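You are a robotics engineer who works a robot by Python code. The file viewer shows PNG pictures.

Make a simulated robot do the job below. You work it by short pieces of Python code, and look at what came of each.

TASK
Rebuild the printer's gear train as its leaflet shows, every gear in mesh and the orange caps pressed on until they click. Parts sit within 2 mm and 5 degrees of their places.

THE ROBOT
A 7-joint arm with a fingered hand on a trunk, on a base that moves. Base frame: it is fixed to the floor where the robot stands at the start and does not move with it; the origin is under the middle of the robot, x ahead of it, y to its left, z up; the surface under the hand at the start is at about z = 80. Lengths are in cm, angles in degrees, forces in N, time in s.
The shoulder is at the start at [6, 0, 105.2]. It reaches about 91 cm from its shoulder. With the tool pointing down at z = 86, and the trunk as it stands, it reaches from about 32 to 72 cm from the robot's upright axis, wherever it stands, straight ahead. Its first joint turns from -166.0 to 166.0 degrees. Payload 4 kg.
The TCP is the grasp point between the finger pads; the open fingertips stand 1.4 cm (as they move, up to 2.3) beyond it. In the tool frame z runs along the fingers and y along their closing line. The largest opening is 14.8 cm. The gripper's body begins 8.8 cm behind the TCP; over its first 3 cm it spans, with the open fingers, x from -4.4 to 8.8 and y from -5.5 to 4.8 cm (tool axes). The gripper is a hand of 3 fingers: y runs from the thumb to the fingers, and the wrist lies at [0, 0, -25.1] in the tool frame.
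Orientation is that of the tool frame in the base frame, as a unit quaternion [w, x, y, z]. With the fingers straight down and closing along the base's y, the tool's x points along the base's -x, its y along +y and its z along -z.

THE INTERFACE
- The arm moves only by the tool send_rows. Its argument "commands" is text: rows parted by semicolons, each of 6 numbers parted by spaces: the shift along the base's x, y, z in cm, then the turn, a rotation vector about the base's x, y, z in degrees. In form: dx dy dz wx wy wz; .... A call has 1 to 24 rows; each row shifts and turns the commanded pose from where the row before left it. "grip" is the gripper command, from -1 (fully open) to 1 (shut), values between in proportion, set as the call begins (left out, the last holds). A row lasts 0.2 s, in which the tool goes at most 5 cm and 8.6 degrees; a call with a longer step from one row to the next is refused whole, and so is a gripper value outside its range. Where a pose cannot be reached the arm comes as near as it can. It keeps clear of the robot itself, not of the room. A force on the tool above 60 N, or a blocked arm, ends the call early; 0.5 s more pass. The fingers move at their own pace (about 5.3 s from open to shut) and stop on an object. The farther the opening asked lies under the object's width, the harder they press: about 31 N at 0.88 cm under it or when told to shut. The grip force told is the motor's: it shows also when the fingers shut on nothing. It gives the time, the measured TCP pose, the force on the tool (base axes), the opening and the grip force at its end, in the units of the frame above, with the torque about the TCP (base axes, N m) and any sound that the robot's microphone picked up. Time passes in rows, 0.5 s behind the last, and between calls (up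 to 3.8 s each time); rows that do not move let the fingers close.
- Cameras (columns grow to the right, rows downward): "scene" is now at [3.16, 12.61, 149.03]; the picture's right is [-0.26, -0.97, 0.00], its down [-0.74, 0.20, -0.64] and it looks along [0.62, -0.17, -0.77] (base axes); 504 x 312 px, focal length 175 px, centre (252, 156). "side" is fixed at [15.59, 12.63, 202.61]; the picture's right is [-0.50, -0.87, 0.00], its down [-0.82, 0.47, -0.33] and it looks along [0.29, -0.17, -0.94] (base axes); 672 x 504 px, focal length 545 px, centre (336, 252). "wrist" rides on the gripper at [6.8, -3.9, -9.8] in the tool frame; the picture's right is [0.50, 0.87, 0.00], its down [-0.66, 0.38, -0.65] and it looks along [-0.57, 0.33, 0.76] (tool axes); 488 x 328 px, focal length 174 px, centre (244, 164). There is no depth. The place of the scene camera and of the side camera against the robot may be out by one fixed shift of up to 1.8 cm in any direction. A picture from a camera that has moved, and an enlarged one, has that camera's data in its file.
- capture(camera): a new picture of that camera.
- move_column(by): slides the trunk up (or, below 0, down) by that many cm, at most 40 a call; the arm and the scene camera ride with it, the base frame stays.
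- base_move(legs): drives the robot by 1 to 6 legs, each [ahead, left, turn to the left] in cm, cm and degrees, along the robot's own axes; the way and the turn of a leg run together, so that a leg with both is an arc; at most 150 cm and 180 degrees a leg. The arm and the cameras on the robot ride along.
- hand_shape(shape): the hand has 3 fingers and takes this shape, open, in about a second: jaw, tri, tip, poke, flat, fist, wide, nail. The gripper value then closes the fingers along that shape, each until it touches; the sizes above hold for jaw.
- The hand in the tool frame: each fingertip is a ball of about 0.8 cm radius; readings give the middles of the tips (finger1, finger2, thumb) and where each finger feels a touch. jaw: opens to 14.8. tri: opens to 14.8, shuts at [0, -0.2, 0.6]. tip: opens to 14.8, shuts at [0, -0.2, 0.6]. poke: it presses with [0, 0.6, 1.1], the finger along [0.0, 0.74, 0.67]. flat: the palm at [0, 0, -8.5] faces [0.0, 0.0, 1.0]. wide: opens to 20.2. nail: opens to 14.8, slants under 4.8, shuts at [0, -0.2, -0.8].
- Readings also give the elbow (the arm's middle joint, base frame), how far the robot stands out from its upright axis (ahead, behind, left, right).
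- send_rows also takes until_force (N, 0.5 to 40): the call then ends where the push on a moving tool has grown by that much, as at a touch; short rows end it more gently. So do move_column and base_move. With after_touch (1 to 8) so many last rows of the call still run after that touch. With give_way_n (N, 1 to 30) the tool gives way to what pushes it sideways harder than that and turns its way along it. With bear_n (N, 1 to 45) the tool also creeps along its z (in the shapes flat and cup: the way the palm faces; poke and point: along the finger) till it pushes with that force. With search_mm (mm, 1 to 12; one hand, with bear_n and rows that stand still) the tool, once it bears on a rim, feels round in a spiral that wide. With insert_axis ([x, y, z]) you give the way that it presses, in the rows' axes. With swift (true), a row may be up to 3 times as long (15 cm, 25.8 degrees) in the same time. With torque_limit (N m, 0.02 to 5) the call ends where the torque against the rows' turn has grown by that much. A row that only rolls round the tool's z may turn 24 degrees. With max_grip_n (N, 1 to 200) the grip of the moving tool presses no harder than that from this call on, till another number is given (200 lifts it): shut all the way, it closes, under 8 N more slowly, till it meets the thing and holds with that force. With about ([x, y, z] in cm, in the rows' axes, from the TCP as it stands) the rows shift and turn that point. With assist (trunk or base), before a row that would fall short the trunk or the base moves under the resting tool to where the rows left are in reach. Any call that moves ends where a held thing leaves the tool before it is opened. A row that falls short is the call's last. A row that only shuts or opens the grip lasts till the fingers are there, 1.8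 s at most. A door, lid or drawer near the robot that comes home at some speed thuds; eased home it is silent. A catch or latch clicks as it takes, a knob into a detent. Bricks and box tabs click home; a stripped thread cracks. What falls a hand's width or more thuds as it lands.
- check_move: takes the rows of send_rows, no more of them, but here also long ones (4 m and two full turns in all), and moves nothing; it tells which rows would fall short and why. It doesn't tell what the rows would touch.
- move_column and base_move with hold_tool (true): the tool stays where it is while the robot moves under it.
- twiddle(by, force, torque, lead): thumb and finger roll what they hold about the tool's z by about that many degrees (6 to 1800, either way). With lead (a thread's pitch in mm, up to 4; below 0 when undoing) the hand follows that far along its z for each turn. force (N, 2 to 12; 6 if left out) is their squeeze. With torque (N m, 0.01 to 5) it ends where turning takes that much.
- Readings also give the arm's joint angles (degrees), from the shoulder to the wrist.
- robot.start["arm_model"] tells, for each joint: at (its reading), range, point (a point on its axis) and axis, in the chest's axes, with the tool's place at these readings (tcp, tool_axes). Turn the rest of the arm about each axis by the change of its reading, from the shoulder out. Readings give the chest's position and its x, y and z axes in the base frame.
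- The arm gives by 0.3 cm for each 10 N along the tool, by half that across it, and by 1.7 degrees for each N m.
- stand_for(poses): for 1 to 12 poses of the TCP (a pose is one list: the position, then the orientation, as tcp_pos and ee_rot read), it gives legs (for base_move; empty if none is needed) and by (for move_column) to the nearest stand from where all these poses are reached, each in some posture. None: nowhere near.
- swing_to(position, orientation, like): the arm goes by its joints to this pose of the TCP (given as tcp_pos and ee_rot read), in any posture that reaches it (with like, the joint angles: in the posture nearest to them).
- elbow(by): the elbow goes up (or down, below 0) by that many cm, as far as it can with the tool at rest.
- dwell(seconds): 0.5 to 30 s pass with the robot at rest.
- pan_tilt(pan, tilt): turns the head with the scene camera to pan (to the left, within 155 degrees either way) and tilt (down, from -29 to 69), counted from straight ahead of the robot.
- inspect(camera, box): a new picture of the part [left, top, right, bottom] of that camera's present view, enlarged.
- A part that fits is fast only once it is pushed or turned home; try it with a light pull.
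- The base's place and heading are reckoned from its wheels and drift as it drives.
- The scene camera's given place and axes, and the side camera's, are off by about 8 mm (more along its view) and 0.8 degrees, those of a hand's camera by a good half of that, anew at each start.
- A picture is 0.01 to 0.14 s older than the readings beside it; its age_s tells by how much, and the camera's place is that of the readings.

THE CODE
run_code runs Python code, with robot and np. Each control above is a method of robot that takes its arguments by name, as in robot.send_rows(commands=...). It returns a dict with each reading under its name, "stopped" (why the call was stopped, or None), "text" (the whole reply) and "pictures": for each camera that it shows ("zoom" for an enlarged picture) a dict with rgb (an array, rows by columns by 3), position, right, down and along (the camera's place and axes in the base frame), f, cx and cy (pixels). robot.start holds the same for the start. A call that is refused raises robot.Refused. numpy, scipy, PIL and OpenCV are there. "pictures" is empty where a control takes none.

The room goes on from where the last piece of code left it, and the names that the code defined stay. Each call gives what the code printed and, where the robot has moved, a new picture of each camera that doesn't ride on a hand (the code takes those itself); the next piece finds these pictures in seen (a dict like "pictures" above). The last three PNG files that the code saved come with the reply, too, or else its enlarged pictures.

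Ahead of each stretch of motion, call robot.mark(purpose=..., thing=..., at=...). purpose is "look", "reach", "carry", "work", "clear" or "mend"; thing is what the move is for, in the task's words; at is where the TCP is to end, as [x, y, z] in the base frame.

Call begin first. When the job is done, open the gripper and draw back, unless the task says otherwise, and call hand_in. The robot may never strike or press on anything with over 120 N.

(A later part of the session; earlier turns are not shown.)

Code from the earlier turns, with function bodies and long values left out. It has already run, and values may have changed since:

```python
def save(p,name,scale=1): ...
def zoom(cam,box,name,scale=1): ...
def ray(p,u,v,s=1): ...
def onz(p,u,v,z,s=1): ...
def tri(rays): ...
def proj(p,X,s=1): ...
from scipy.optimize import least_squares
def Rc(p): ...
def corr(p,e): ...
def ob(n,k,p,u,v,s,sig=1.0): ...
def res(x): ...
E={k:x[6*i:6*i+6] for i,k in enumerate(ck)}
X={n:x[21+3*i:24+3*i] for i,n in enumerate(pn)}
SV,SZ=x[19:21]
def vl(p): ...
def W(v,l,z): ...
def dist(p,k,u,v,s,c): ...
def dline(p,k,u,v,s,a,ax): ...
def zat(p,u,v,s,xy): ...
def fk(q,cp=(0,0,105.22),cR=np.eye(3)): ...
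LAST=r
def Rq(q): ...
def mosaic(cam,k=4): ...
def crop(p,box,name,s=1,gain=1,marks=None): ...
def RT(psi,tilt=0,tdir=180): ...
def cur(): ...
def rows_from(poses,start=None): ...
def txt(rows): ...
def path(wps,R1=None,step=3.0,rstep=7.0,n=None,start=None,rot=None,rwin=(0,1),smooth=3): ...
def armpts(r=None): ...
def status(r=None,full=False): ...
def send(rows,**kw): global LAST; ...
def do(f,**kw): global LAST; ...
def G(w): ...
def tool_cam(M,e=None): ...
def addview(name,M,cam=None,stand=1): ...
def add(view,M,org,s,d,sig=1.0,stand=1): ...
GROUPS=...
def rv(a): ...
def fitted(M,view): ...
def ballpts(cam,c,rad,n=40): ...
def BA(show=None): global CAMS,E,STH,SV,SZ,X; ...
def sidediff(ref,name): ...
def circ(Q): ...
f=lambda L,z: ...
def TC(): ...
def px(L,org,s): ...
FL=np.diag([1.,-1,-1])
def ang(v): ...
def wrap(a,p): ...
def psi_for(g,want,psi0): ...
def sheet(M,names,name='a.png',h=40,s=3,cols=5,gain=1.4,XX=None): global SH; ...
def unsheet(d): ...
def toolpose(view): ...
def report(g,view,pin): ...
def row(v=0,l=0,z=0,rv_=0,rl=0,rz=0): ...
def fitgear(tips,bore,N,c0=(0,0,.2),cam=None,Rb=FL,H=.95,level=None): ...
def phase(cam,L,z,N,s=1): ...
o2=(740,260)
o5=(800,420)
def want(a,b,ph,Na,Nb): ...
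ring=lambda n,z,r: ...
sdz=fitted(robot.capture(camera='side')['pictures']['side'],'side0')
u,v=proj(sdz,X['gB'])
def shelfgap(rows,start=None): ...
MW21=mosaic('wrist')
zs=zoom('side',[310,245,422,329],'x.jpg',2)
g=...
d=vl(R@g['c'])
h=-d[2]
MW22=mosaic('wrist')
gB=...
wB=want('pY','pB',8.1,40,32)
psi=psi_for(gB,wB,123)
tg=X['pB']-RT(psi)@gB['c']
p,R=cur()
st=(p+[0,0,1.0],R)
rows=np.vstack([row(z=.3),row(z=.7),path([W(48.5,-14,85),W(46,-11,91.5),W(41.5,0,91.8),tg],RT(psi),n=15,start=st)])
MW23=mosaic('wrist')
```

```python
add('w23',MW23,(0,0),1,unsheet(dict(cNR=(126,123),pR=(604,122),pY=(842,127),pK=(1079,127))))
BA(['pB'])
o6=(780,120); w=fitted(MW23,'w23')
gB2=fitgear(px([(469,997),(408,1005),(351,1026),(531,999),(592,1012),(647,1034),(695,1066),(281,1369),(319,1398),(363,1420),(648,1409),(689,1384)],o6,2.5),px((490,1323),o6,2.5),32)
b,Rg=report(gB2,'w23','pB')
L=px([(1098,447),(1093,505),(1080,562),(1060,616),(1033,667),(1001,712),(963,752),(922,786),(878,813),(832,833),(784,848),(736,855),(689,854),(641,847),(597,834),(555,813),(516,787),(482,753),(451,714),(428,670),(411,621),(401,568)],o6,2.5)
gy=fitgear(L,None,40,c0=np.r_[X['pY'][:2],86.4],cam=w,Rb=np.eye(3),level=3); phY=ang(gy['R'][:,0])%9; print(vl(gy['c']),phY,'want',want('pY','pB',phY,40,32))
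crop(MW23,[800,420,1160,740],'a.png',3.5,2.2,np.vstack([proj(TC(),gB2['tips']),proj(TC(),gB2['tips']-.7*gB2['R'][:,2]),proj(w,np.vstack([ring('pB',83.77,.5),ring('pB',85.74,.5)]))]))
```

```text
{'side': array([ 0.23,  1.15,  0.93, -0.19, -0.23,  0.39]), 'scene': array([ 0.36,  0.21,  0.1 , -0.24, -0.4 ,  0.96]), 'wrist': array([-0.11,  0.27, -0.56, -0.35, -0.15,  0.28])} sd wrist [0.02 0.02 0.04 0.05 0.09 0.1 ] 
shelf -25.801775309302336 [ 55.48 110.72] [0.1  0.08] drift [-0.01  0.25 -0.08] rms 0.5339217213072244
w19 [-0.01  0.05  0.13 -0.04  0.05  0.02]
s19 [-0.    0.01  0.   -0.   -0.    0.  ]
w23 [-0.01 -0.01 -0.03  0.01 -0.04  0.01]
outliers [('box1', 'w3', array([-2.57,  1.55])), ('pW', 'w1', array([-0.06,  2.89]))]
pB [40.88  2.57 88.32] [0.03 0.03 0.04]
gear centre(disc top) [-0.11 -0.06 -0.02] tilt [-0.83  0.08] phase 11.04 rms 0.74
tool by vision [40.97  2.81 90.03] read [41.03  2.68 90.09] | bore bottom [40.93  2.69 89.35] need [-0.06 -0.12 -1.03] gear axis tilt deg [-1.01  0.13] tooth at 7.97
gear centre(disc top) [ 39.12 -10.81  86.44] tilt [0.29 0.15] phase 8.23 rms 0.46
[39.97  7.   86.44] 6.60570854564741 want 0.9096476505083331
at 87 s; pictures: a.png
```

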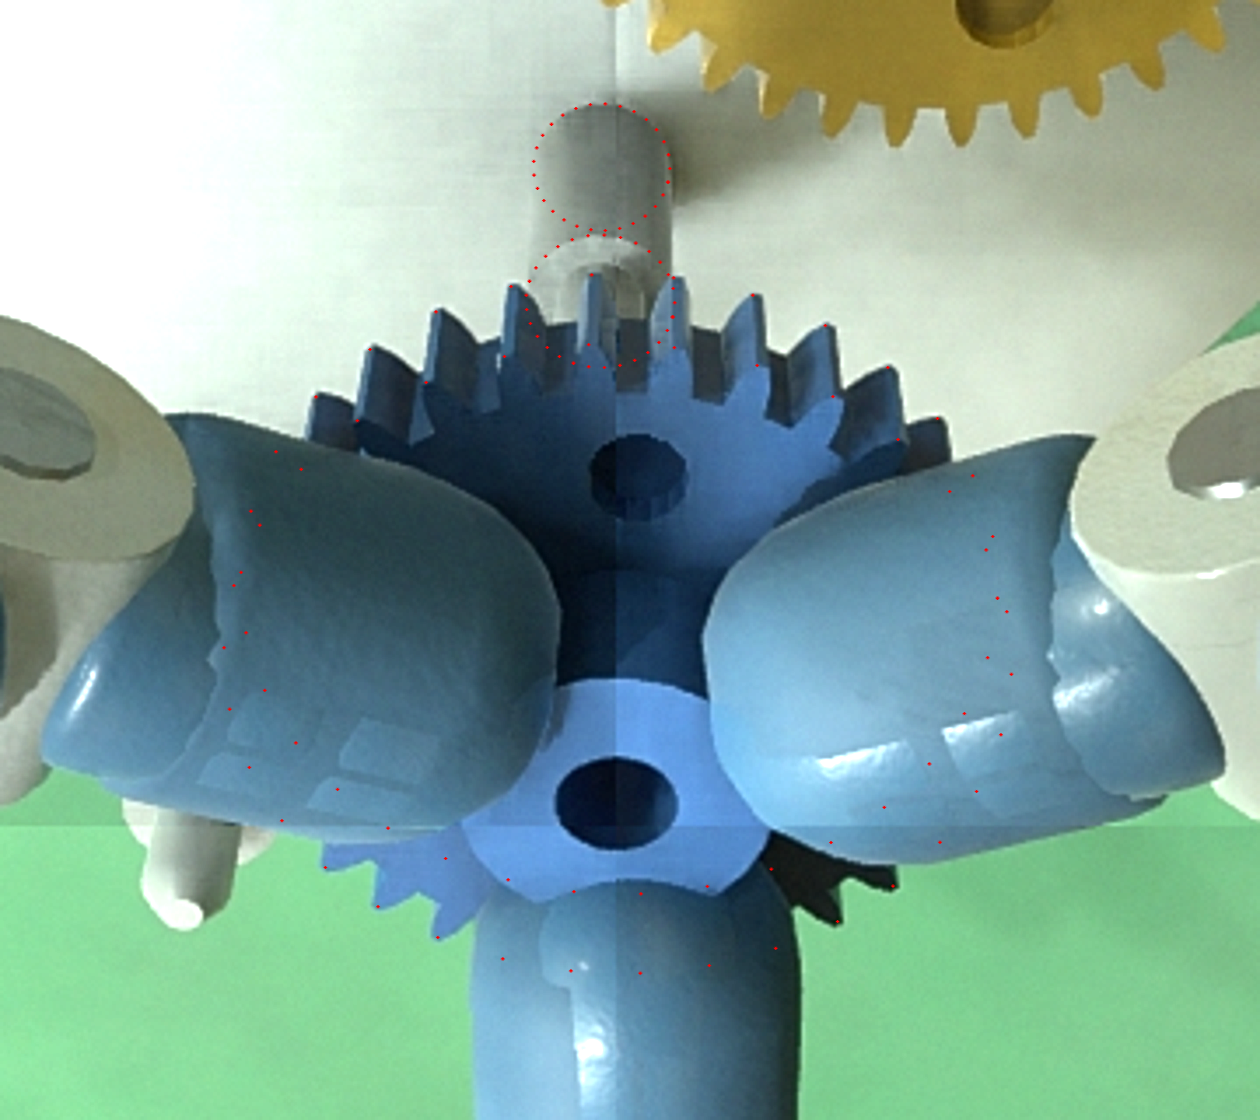

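```python
pv,Rv=toolpose('w23'); ab=b-pv
rows=[row(-.04,-.14,-.3,rv_=.1,rl=.7,rz=-3.0),row(z=-.3,rz=-3.0),row(z=-.3,rz=-1.06)]+[row(z=-.25)]*3+[row(z=-.33)]*2+[row(z=-.18)]*10
send(rows,until_force=5,about=[float(a) for a in ab])
MW24=mosaic('wrist')
crop(MW24,[740,250,1440,900],'a.png',1.7,1.6,proj(TC(),gB2['tips']))
```

```text
t 91.8 stop: stopped in row 18: the force on the tool changed by as much as was asked; the commanded pose now lies on the row's line, as far along as the tool got | vlz [41.09  2.53 86.42] psi 121.30 zaxis deg [-0.63 -0.15] F [0.2 1.2 0.7] T [ 0.   -0.01  0.01] w 1.39 ff 8.9
   tips [[1.09, 0.62, -0.95], [-1.07, 0.63, -0.92], [-0.03, -1.53, -0.96]] q [-6.6, 7.5, -49.7, 102.5, 5.4, 73.1, -45.6] chest z 84.22 elbow [ 17.85  24.09 117.64] wrist [ 41.32   2.5  111.17] slope 17.3
   > touch: [[0.71, 0.34, -0.9], [-0.67, 0.16, -0.72], [-0.18, -0.91, -0.8]]
   > joints allow a turn about the tool's z of: [270.0, -130.0]
   > stopped in row 18: the force on the tool changed by as much as was asked; the commanded pose now lies on the row's line, as far along as the tool got
at 92 s; pictures: scene, side, a.png
```

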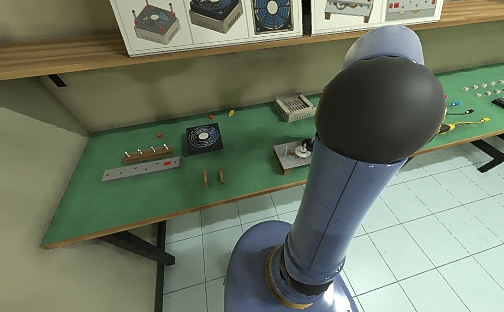

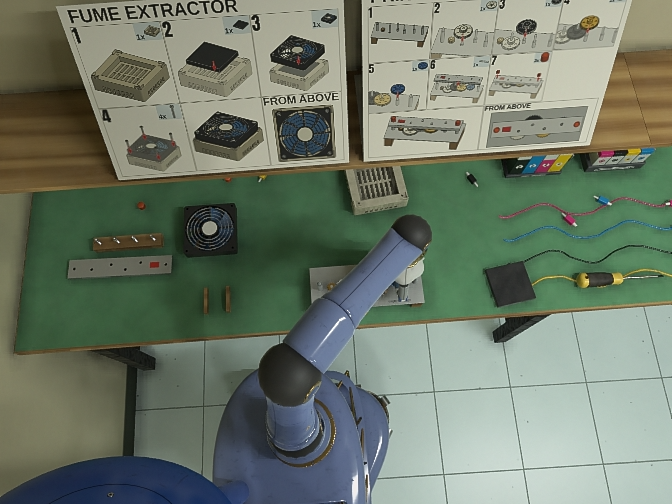

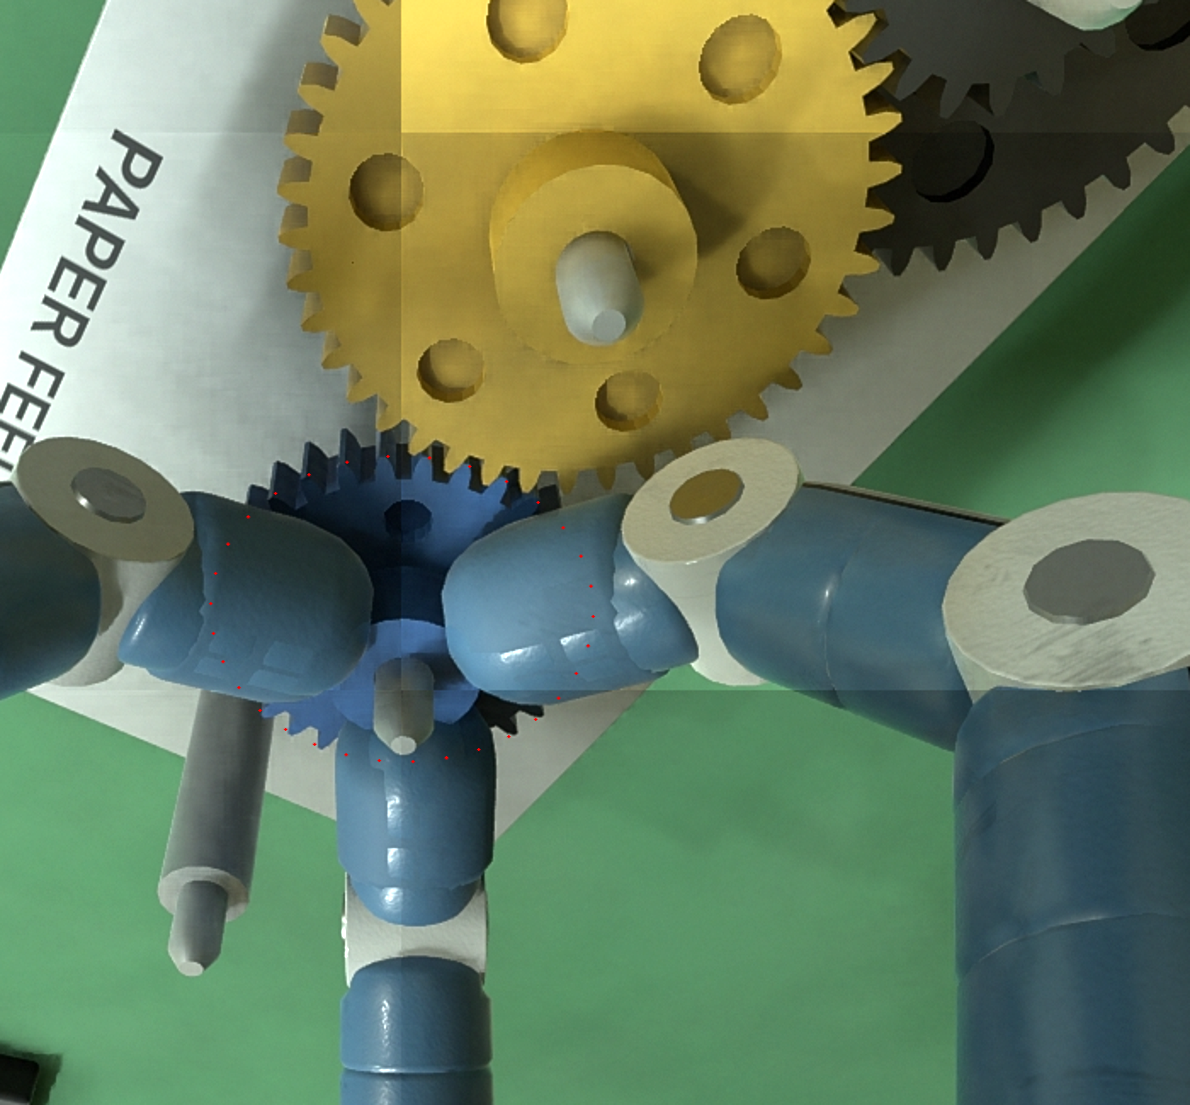

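```python
p,R=cur()
robot.mark(purpose='clear',thing='blue gear',at=[float(p[0]),float(p[1]),91.5])
send([row(),row(z=.4),row(z=1.2),row(z=1.8),row(z=1.8)],grip=G(2.8))
bc=(X['hL']+X['hR'])/2; print(vl(bc),ang(X['hR']-X['hL']))
robot.mark(purpose='reach',thing='bridge plate',at=[float(a) for a in W(51.6,65.6,82.4)])
send(path([W(42,6,94),W(47,57,91)],RT(118.1),step=4.2,n=17),grip=G(6.0))
MW25=mosaic('wrist'); MS25=mosaic('scene',6)
crop(MW25,[0,0,1952,1312],'a.png',.7,1.2,proj(corr(MW25,E['wrist']),[X[n] for n in GROUPS[3]+['cap1','cap2']]))
crop(MS25,[1620,770,2160,1060],'b.png',2.5,1.4)
zs=zoom('side',[310,245,422,329],'x.jpg',2); crop(zs,[80,130,600,350],'c.png',2.7,1.8)
```

```text
t 94.1 stop: None | vlz [41.03  2.48 91.3 ] psi 121.30 zaxis deg [-0.63 -0.15] F [-0.3   0.63 -0.4 ] T [-0.03 -0.   -0.01] w 2.87 ff 0.1
   tips [[1.76, 1.14, -0.87], [-1.76, 1.0, -0.88], [-0.04, -2.1, -0.91]] q [-6.6, 5.9, -49.3, 94.7, 3.9, 81.9, -44.2] chest z 84.22 elbow [ 17.23  24.65 117.23] wrist [ 41.33   2.53 116.28] slope 8.5
   > joints allow a turn about the tool's z of: [260.0, -130.0]
[50.65 65.66 81.11] 88.191875289056
t 98.1 stop: None | vlz [46.88 56.89 91.14] psi 117.90 zaxis deg [-0.1   0.06] F [-0.62  0.37  0.2 ] T [ 0.06 -0.01  0.01] w 5.98 ff 0.0
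   tips [[3.23, 1.86, -0.22], [-3.31, 1.94, -0.06], [-0.02, -3.81, -0.09]] q [-46.1, 19.1, -8.4, 75.4, 3.0, 85.8, 40.2] chest z 84.23 elbow [ 21.91  36.64 115.12] wrist [ 47.07  56.87 116.09] slope 4.3
   > joints allow a turn about the tool's z of: [140.0, -220.0]
at 98 s; pictures: scene, side, a.png, b.png, c.png
```

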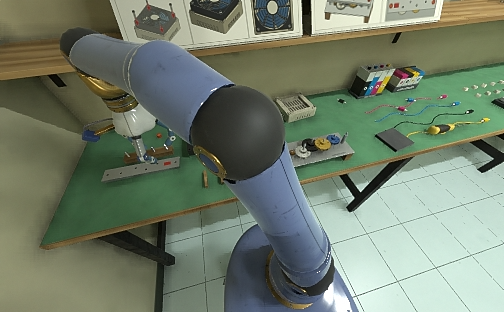

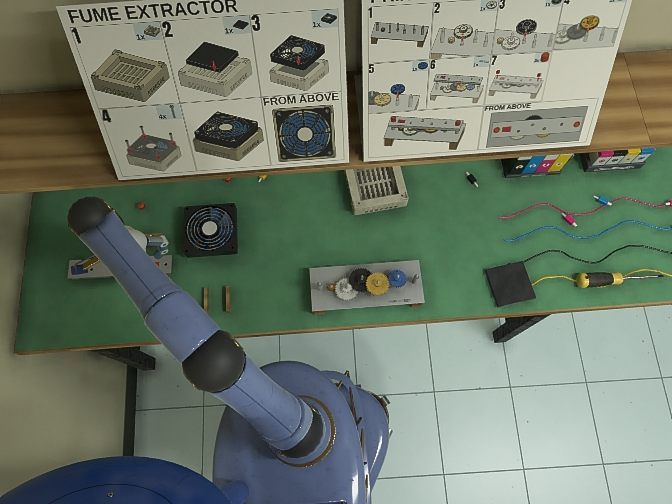

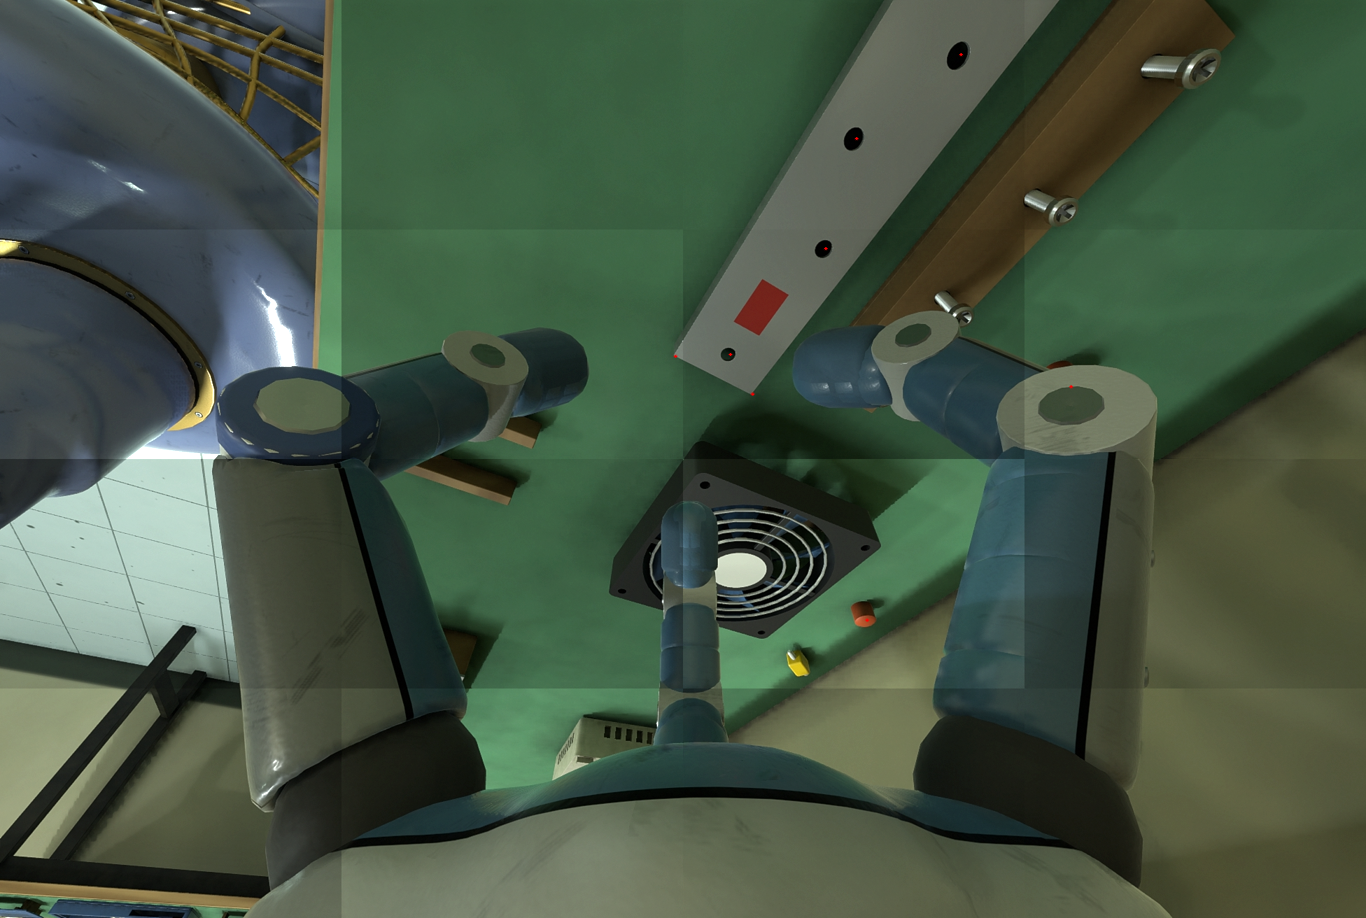

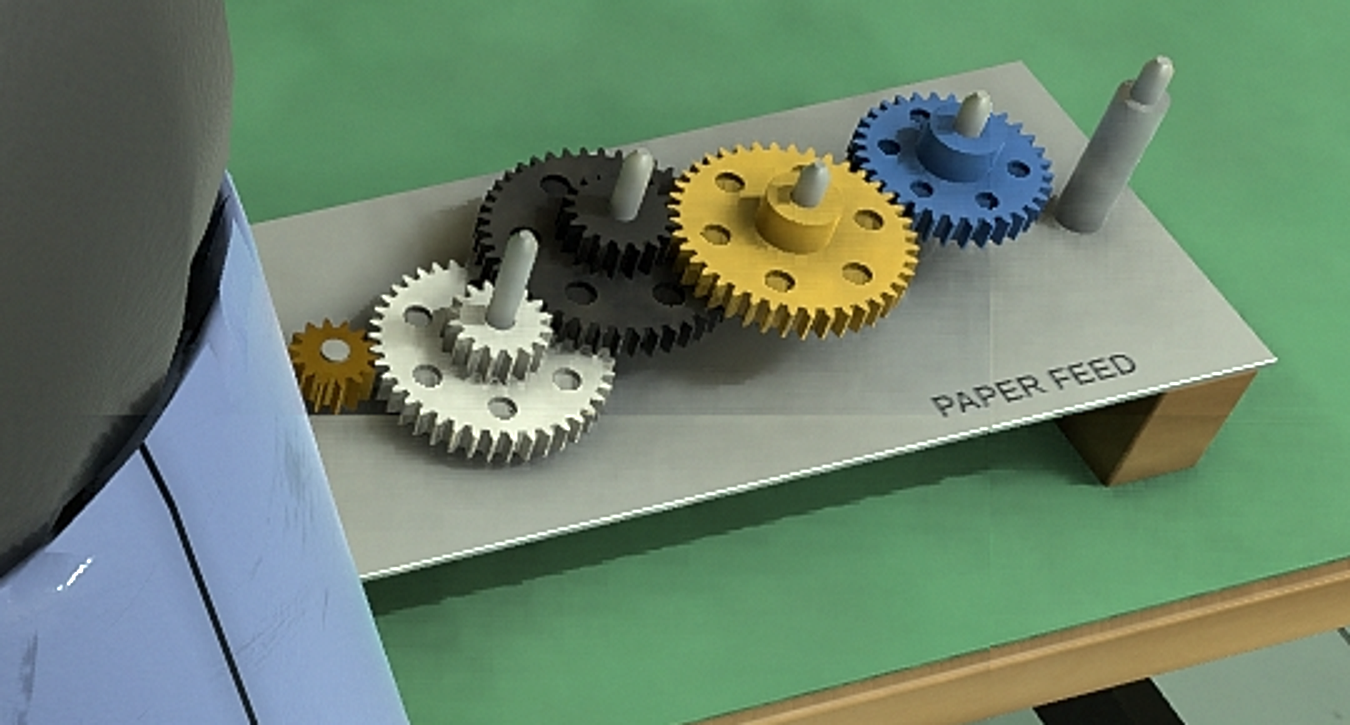

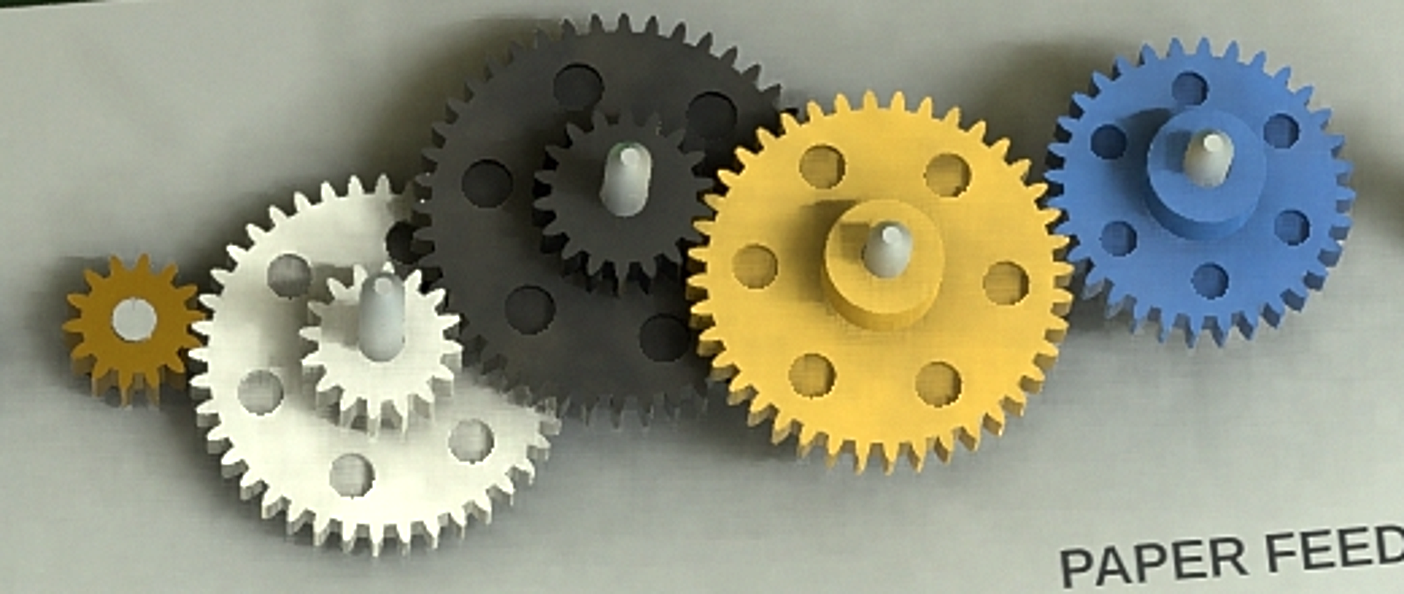

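```python
add('s25',MS25,(1620,770),2.5,dict(mot=(335,349),pW=(525,232),pK=(643,152),pY=(817,164),pB=(982,94),pR=(1164,60),cFR=(1021,61),cNR=(1277,359)))
BA(['pB'])
s=fitted(MS25,'s25')
for n,L in dict(pW=[(417,315),(427,376),(503,407),(567,379)],pK=[(555,184),(581,293),(670,295)],pY=[(729,182),(716,234),(780,280),(858,273),(868,219)],pB=[(889,147),(922,188),(987,200),(1018,168)]).items():
    for z in (85.,):
        c=circ([onz(s,u,v,z) for u,v in px(L,(1620,770),2.5)])[0]; u,v=proj(s,np.r_[c,z]); print(n,'disc top',zat(s,u,v,1,X[n]))
crop(MW25,[920,0,1800,620],'a.png',1.6,1.5)
sheet(MW25,['cap2'],'b.png')
```

```text
{'side': array([ 0.22,  1.15,  0.93, -0.19, -0.23,  0.39]), 'scene': array([ 0.37,  0.22,  0.11, -0.24, -0.41,  0.96]), 'wrist': array([-0.11,  0.27, -0.56, -0.35, -0.15,  0.28])} sd wrist [0.02 0.02 0.04 0.05 0.09 0.1 ] 
shelf -25.798090027384998 [ 55.48 110.72] [0.1  0.08] drift [-0.01  0.25 -0.09] rms 0.5339298299700427
s19 [-0.  0.  0.  0. -0.  0.]
w23 [-0.01 -0.01 -0.03  0.01 -0.04  0.01]
s25 [-0.    0.    0.01  0.   -0.01 -0.  ]
outliers [('box1', 'w3', array([-2.57,  1.59])), ('pW', 'w1', array([-0.06,  2.94]))]
pB [40.88  2.57 88.32] [0.03 0.03 0.04]
pW disc top 84.83449905041013
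pK disc top 85.65908836887368
pY disc top 86.42225425741229
pB disc top 86.45104872596991
at 98 s; pictures: a.png, b.png
```

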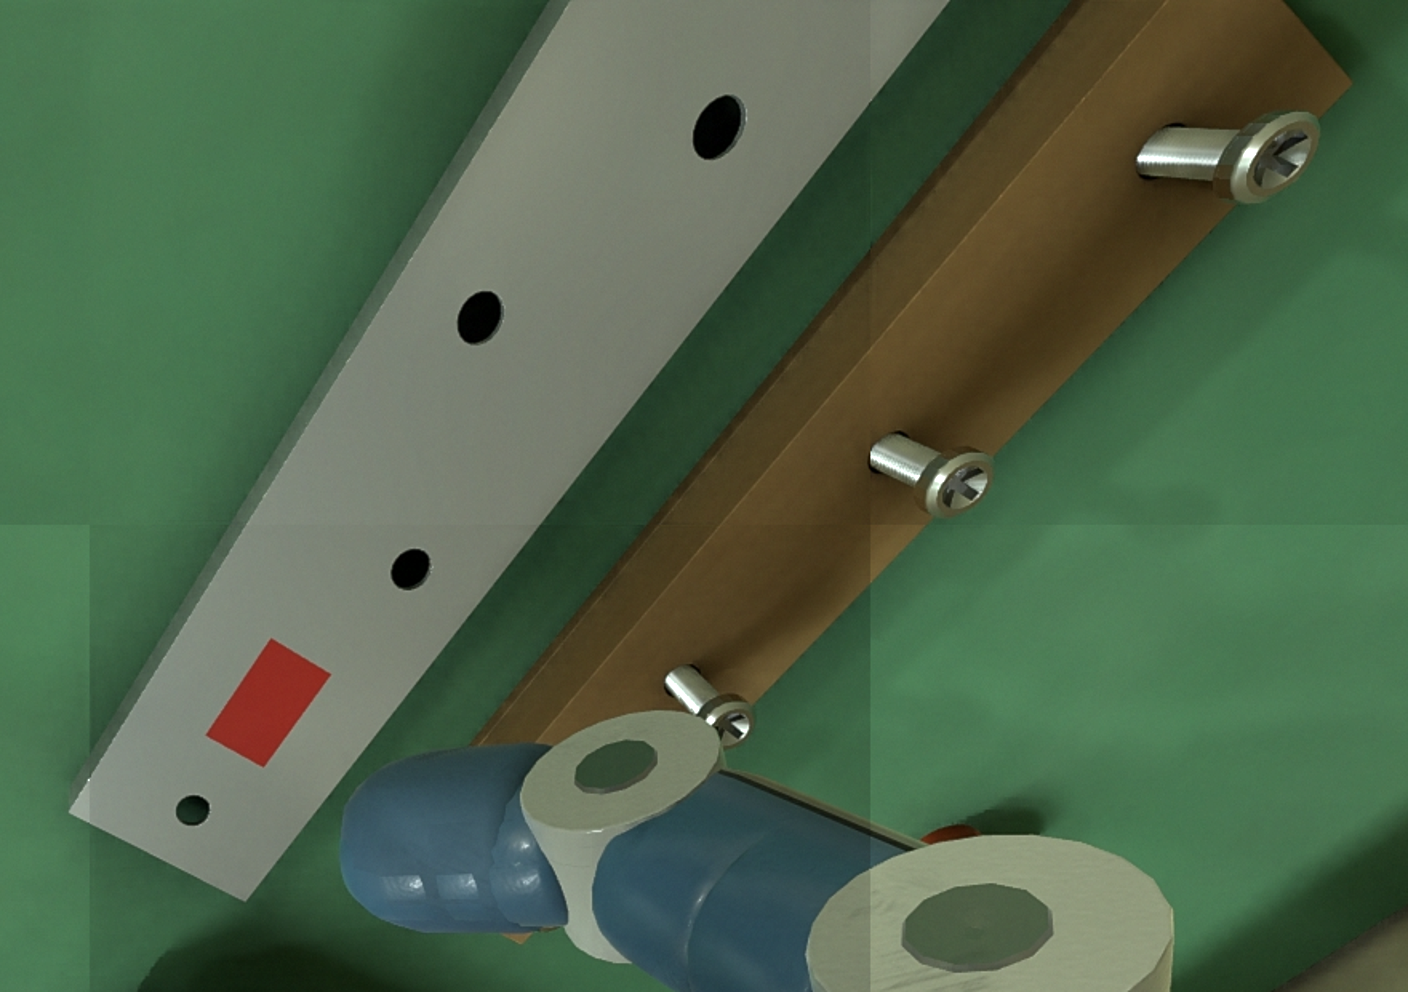

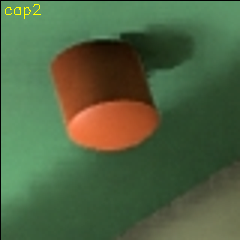

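```python
o7=(920,0)
add('w25',MW25,o7,1.6,dict(hY=(720,127),hK=(481,318),hW=(411,569),hL=(193,810),b3=(69,812),b2=(246,902)))
add('w25',MW25,(0,0),1,unsheet(dict(cap2=(114,125))))
BA(GROUPS[3]+['cap1','cap2'])
w=fitted(MW25,'w25'); zb=X['hL'][2]
f=lambda u,v,z:vl(onz(w,*px((u,v),o7,1.6),z))
print('far edge',f(948,0,zb),f(540,525,zb)); print('near edge',f(571,0,zb),f(243,525,zb))
print('block bottom',f(1073,0,80),f(870,246,80),f(473,742,80)); print('block top',f(1168,0,82.1),f(870,348,82.1),f(536,742,82.1),f(1352,84,82.1))
print('screws',f(1281,160,83.9),f(965,485,83.9),f(733,728,83.9))
LAB=[onz(w,*px(q,o7,1.6),zb) for q in [(271,638),(331,674),(264,767),(206,734)]]
# bridge model in its own frame (x from hL to hR, z up), compared with the pins
def frame2(a,b):
    x=(b-a); x[2]=0; x/=np.linalg.norm(x); return (a+b)/2,np.stack([x,np.cross([0,0,1],x),[0,0,1]],1)
cb,Rb_=frame2(X['hL'],X['hR']); cp_,Rp_=frame2(X['pL'],X['pR'])
for k in 'LWKYBR': print(k,Rb_.T@(X['h'+k]-cb),Rp_.T@(X['p'+k]-cp_))
BM={n:Rb_.T@(X[n]-cb)*[1,1,0] for n in GROUPS[3]}; BM.update({'l%d'%i:Rb_.T@(q-cb)*[1,1,0] for i,q in enumerate(LAB)}); print(BM,vl(cb),ang(Rb_[:,0]),vl(cp_),ang(Rp_[:,0]))
```

```text
{'side': array([ 0.23,  1.16,  0.95, -0.2 , -0.23,  0.33]), 'scene': array([ 0.41,  0.24,  0.11, -0.23, -0.44,  0.9 ]), 'wrist': array([-0.11,  0.27, -0.57, -0.34, -0.12,  0.22])} sd wrist [0.02 0.02 0.04 0.05 0.06 0.06] 
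shelf -25.719118334900003 [ 55.49 110.72] [0.1  0.08] drift [ 0.01  0.25 -0.08] rms 0.5356984653819468
w23 [-0.   -0.   -0.03  0.   -0.04  0.01]
s25 [-0.    0.    0.01  0.   -0.01 -0.  ]
w25 [ 0.02 -0.    0.    0.04  0.02 -0.05]
outliers [('box1', 'w3', array([-2.64,  1.66])), ('pW', 'w1', array([-0.1 ,  2.96]))]
b1 [53.15 77.49 81.1 ] [0.08 0.07 0.05]
b2 [52.4  53.66 81.1 ] [0.05 0.05 0.05]
b3 [48.01 53.78 81.09] [0.05 0.05 0.05]
b4 [48.74 77.58 81.1 ] [0.08 0.07 0.05]
cap1 [65.85 61.31 81.29] [0.08 0.07 0.06]
cap2 [71.53 40.33 81.3 ] [0.07 0.06 0.06]
hB [50.43 72.2  81.1 ] [0.07 0.07 0.05]
hK [49.77 64.41 81.1 ] [0.06 0.06 0.05]
hL [50.25 55.03 81.1 ] [0.05 0.05 0.05]
hR [50.9  76.27 81.1 ] [0.08 0.07 0.05]
hW [51.18 60.92 81.1 ] [0.06 0.05 0.05]
hY [51.24 67.75 81.1 ] [0.07 0.06 0.05]
far edge [52.91 70.1  81.1 ] [52.69 62.53 81.1 ]
near edge [48.44 67.76 81.1 ] [48.15 60.15 81.1 ]
block bottom [54.99 71.25 80.  ] [54.92 68.02 80.  ] [54.93 58.59 80.  ]
block top [54.91 71.11 82.1 ] [54.85 66.8  82.1 ] [54.82 59.67 82.1 ] [57.89 71.76 82.1 ]
screws [56.54 70.25 83.9 ] [56.49 66.03 83.9 ] [56.5 61.8 83.9]
L [-10.62  -0.    -0.  ] [-10.58  -0.    -0.  ]
W [-4.71 -0.75  0.  ] [-4.69 -0.76 -0.26]
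K [-1.26  0.76 -0.  ] [-1.24  0.77 -0.28]
Y [ 2.12 -0.6   0.  ] [ 2.12 -0.59 -0.27]
B [6.54 0.34 0.  ] [ 6.52  0.34 -0.27]
R [10.62 -0.    0.  ] [10.58  0.    0.  ]
{'hR': array([10.62, -0.  ,  0.  ]), 'hB': array([6.54, 0.34, 0.  ]), 'hY': array([ 2.12, -0.6 ,  0.  ]), 'hK': array([-1.26,  0.76, -0.  ]), 'hW': array([-4.71, -0.75,  0.  ]), 'hL': array([-10.62,  -0.  ,  -0.  ]), 'b1': array([11.91, -2.21,  0.  ]), 'b2': array([-11.93,  -2.19,   0.  ]), 'b3': array([-11.94,   2.19,  -0.  ]), 'b4': array([11.87,  2.21, -0.  ]), 'l0': array([-6.94,  0.69, -0.  ]), 'l1': array([-6.94, -0.69, -0.  ]), 'l2': array([-9.12, -0.7 , -0.  ]), 'l3': array([-9.1,  0.7, -0. ])} [50.57 65.65 81.1 ] 88.23047172912325 [40.58  9.1  88.6 ] -90.31073673503806
at 98 s; pictures: none, as the robot has not moved
```

```python
do(robot.hand_shape,shape='jaw')
rows=path([W(50.2,64.5,88),W(51.2,65.62,84.5)],RT(118.2),n=12); print(shelfgap(rows).min())
send(rows,grip=G(7.4),max_grip_n=12)
MW26=mosaic('wrist')
crop(MW26,[400,0,1800,1000],'a.png',1,1.3,proj(corr(MW26,E['wrist']),[X[n] for n in GROUPS[3]+['cap1','cap2']]))
zoom('scene',[100,130,184,182],'b.png',2.5)
```

```text
t 99.0 stop: None | vlz [46.89 56.87 91.15] psi 117.89 zaxis deg [-0.19  0.13] F [ 0.88 -0.69 -0.7 ] T [ 0.01  0.02 -0.03] w 13.83 ff 0.1
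   tips [[7.02, 4.12, 0.53], [-7.07, 4.09, 0.52], [-0.01, -7.94, 0.63]] q [-46.1, 19.0, -8.4, 75.5, 3.0, 85.7, 40.1] chest z 84.23 elbow [ 21.91  36.64 115.12] wrist [ 47.03  56.83 116.11] slope 4.3
1.1177702333594866
t 101.8 stop: None | vlz [51.25 65.79 84.45] psi 118.47 zaxis deg [ 0.29 -0.19] F [0.68 0.21 0.3 ] T [-0.02  0.02  0.  ] w 7.42 ff 0.0
   tips [[3.82, 2.25, 0.63], [-3.93, 2.28, 0.57], [-0.06, -4.59, 0.64]] q [-47.6, 37.8, -6.5, 57.5, 3.8, 84.9, 43.8] chest z 84.23 elbow [ 27.24  43.73 108.88] wrist [ 51.24  65.81 109.36] slope 5.1
   > joints allow a turn about the tool's z of: [140.0, -230.0]
at 102 s; pictures: scene, side, a.png, b.png
```

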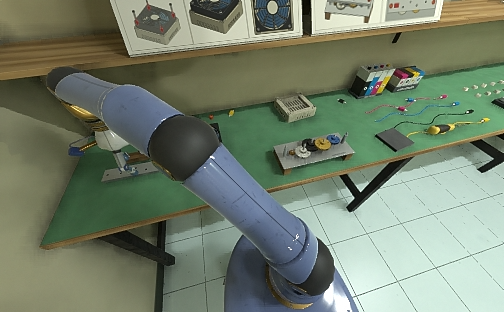

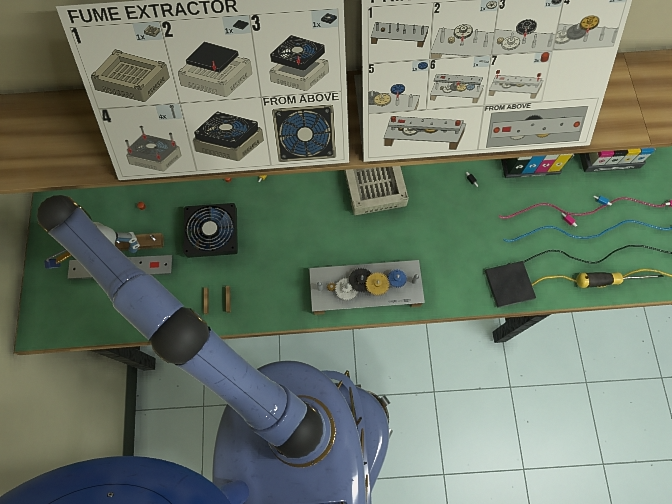

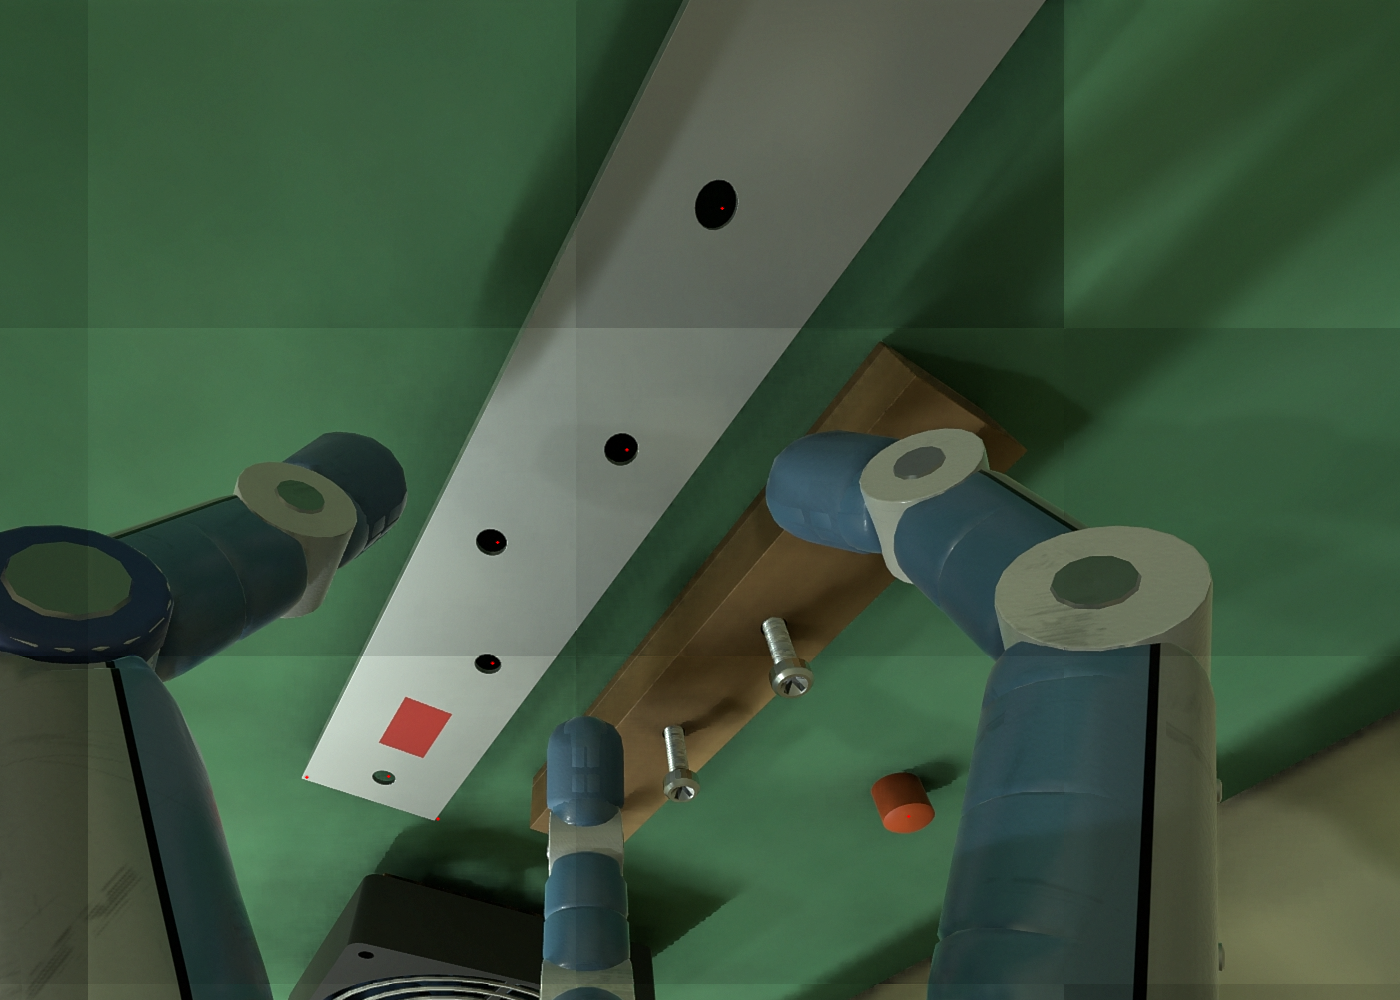

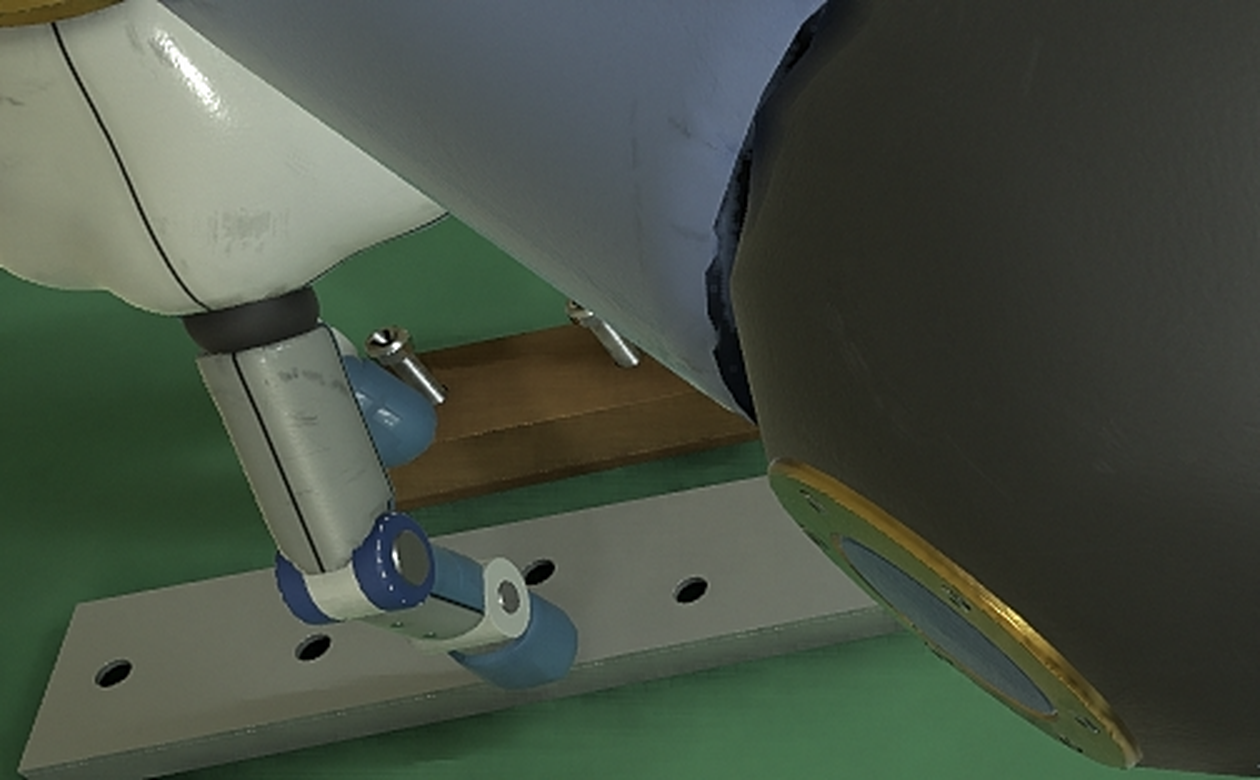

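```python
for k in 'LWKYBR': BM['h'+k]=(BM['h'+k]+Rp_.T@(X['p'+k]-cp_)*[1,1,0])/2
for k in BM:
    if k[0]!='h': BM[k]=BM[k]*.998
def fitbridge(d,c0=(0,-1,3),cam=None):
    cam=cam or TC(); Pm=np.array([BM[k] for k in d]); uv=np.array(list(d.values()))
    f=lambda x:(proj(cam,x[:3]+Pm@(rv(x[3:])@FL).T)-uv).ravel()
    s=least_squares(f,np.r_[c0,0,0,0]); x=s.x; print('bridge in tool',x[:3],'rot',x[3:],'rms %.2f'%np.sqrt(np.mean(s.fun**2)),'sd',np.sqrt(np.diag(np.linalg.inv(s.jac.T@s.jac)))*.6)
    return dict(c=x[:3],R=rv(x[3:])@FL)
def pxd(d,org,s): return {k:px(v,org,s) for k,v in d.items()}
d26=dict(hB=(717,205),hY=(621.5,449.5),hK=(492,542.5),hW=(488,664),hL=(384,777.5),b3=(302,778),b2=(436,821),l0=(406,697),l1=(452,714),l2=(423,758),l3=(379,742))
br=fitbridge(pxd(d26,(400,0),1))
tc=TC()
for (u,v,off) in [(700,496,.97),(468,579,1.1)]:
    o_,d_=ray(tc,u,v); print('thumb joint',o_+d_*(off-o_[0])/d_[0])
zt=br['c'][2]
print('block top edge in tool',onz(tc,1315,375,zt-1.0),onz(tc,1017,724,zt-1.0))
crop(MW26,[600,380,1400,880],'a.png',1.7,1.4,proj(tc,np.vstack([ballpts(tc,np.array(t),.8) for t in LAST['fingertips']])))
add('w26',MW26,(400,0),1,{**{k:v for k,v in d26.items() if k[0]!='l'},'cap1':(908.5,817)})
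```

```text
bridge in tool [-0.17 -0.76  3.28] rot [-0.14  0.48  0.11] rms 0.45 sd [0.01 0.01 0.03 0.36 0.13 0.05]
thumb joint [ 0.97 -5.07 -1.71]
thumb joint [ 1.1  -6.41 -4.83]
block top edge in tool [6.1  3.35 2.28] [-4.2   3.53  2.28]
at 102 s; pictures: a.png
```

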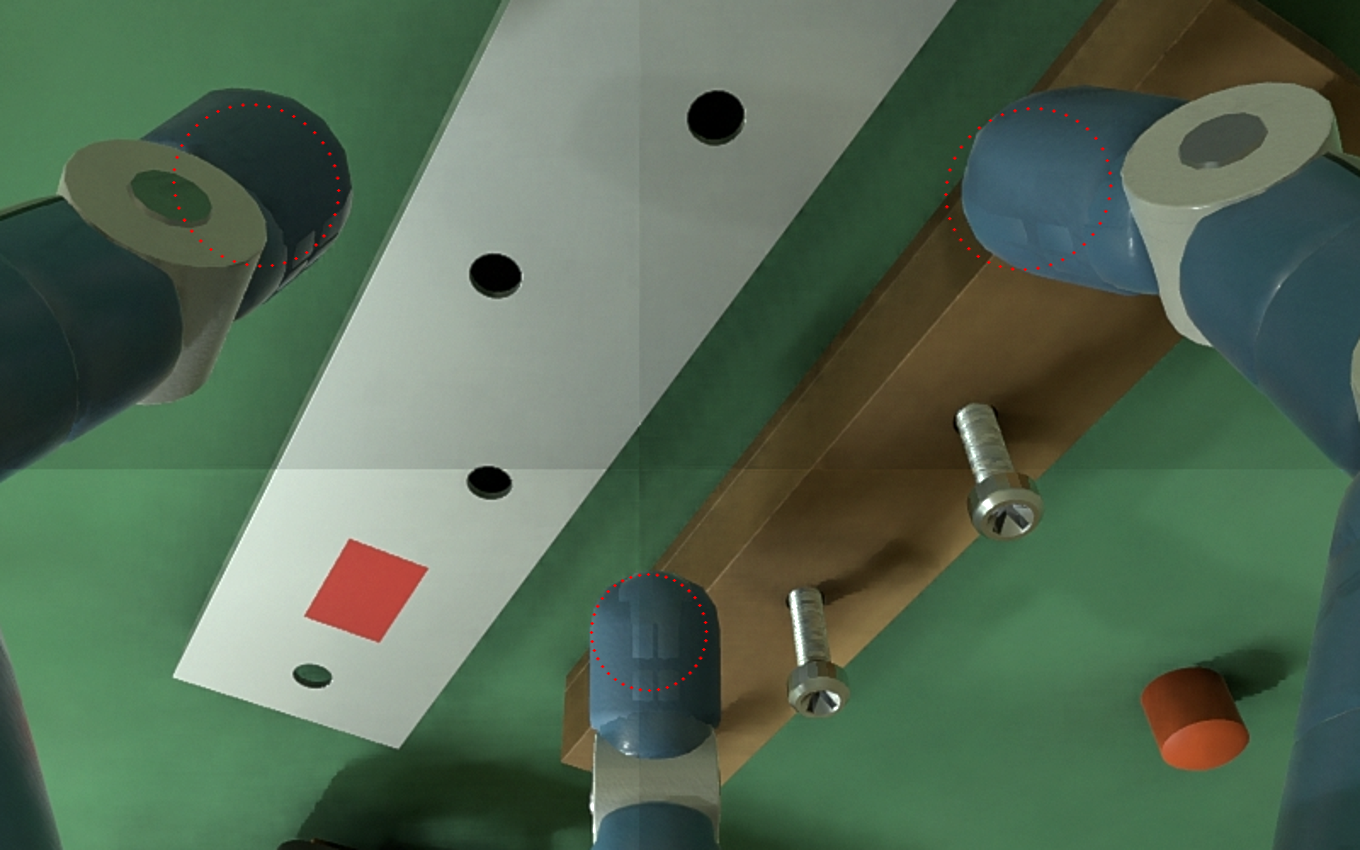

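```python
rows=[row(.07,-.17,-.6,rv_=.35,rl=.2,rz=-.1),row(z=-.6),row(z=-.5),row(z=-.4),row(z=-.3),row(z=-.25),row(z=-.15),row(z=-.1)]
send(rows,until_force=4)
if not LAST['stopped']:
    send([row(-.06),row(-.06),row(),row()],grip=1,max_grip_n=12)
MW27=mosaic('wrist')
crop(MW27,[560,180,1460,980],'a.png',1.5,1.4)
zoom('scene',[100,130,184,182],'b.png',2.5)
```

```text
t 104.0 stop: None | vlz [51.25 65.47 81.68] psi 118.05 zaxis deg [0.25 0.38] F [-0.83  0.82  0.8 ] T [ 0.03 -0.03  0.09] w 7.41 ff 0.0
   tips [[3.85, 2.16, 0.57], [-3.93, 2.28, 0.57], [-0.06, -4.59, 0.64]] q [-47.5, 37.2, -6.4, 63.6, 4.0, 79.0, 43.8] chest z 84.23 elbow [ 27.06  43.58 108.95] wrist [ 51.18  65.36 106.5 ] slope 10.6
   > touch: [[4.67, 3.3, -0.39], -, -]
   > joints allow a turn about the tool's z of: [140.0, -240.0]
t 106.3 stop: None | vlz [51.22 65.52 81.7 ] psi 117.90 zaxis deg [0.47 0.51] F [ 0.7  -0.77  4.1 ] T [ 0.   -0.05 -0.03] w 5.19 ff 12.1
   tips [[1.96, 1.63, 0.21], [-1.45, 1.62, 0.21], [0.08, -3.75, 0.54]] q [-47.6, 37.1, -6.4, 63.5, 3.9, 79.1, 44.0] chest z 84.23 elbow [ 26.93  43.58 108.99] wrist [ 51.09  65.39 106.66] slope 10.4
   > mean force: [0.05, -0.68, 3.59]
   > touch: [[1.88, 1.12, 0.97], [-1.56, 1.12, 0.9], [0.0, -3.26, 0.63]]
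   > joints allow a turn about the tool's z of: [140.0, -240.0]
at 106 s; pictures: scene, side, a.png, b.png
```

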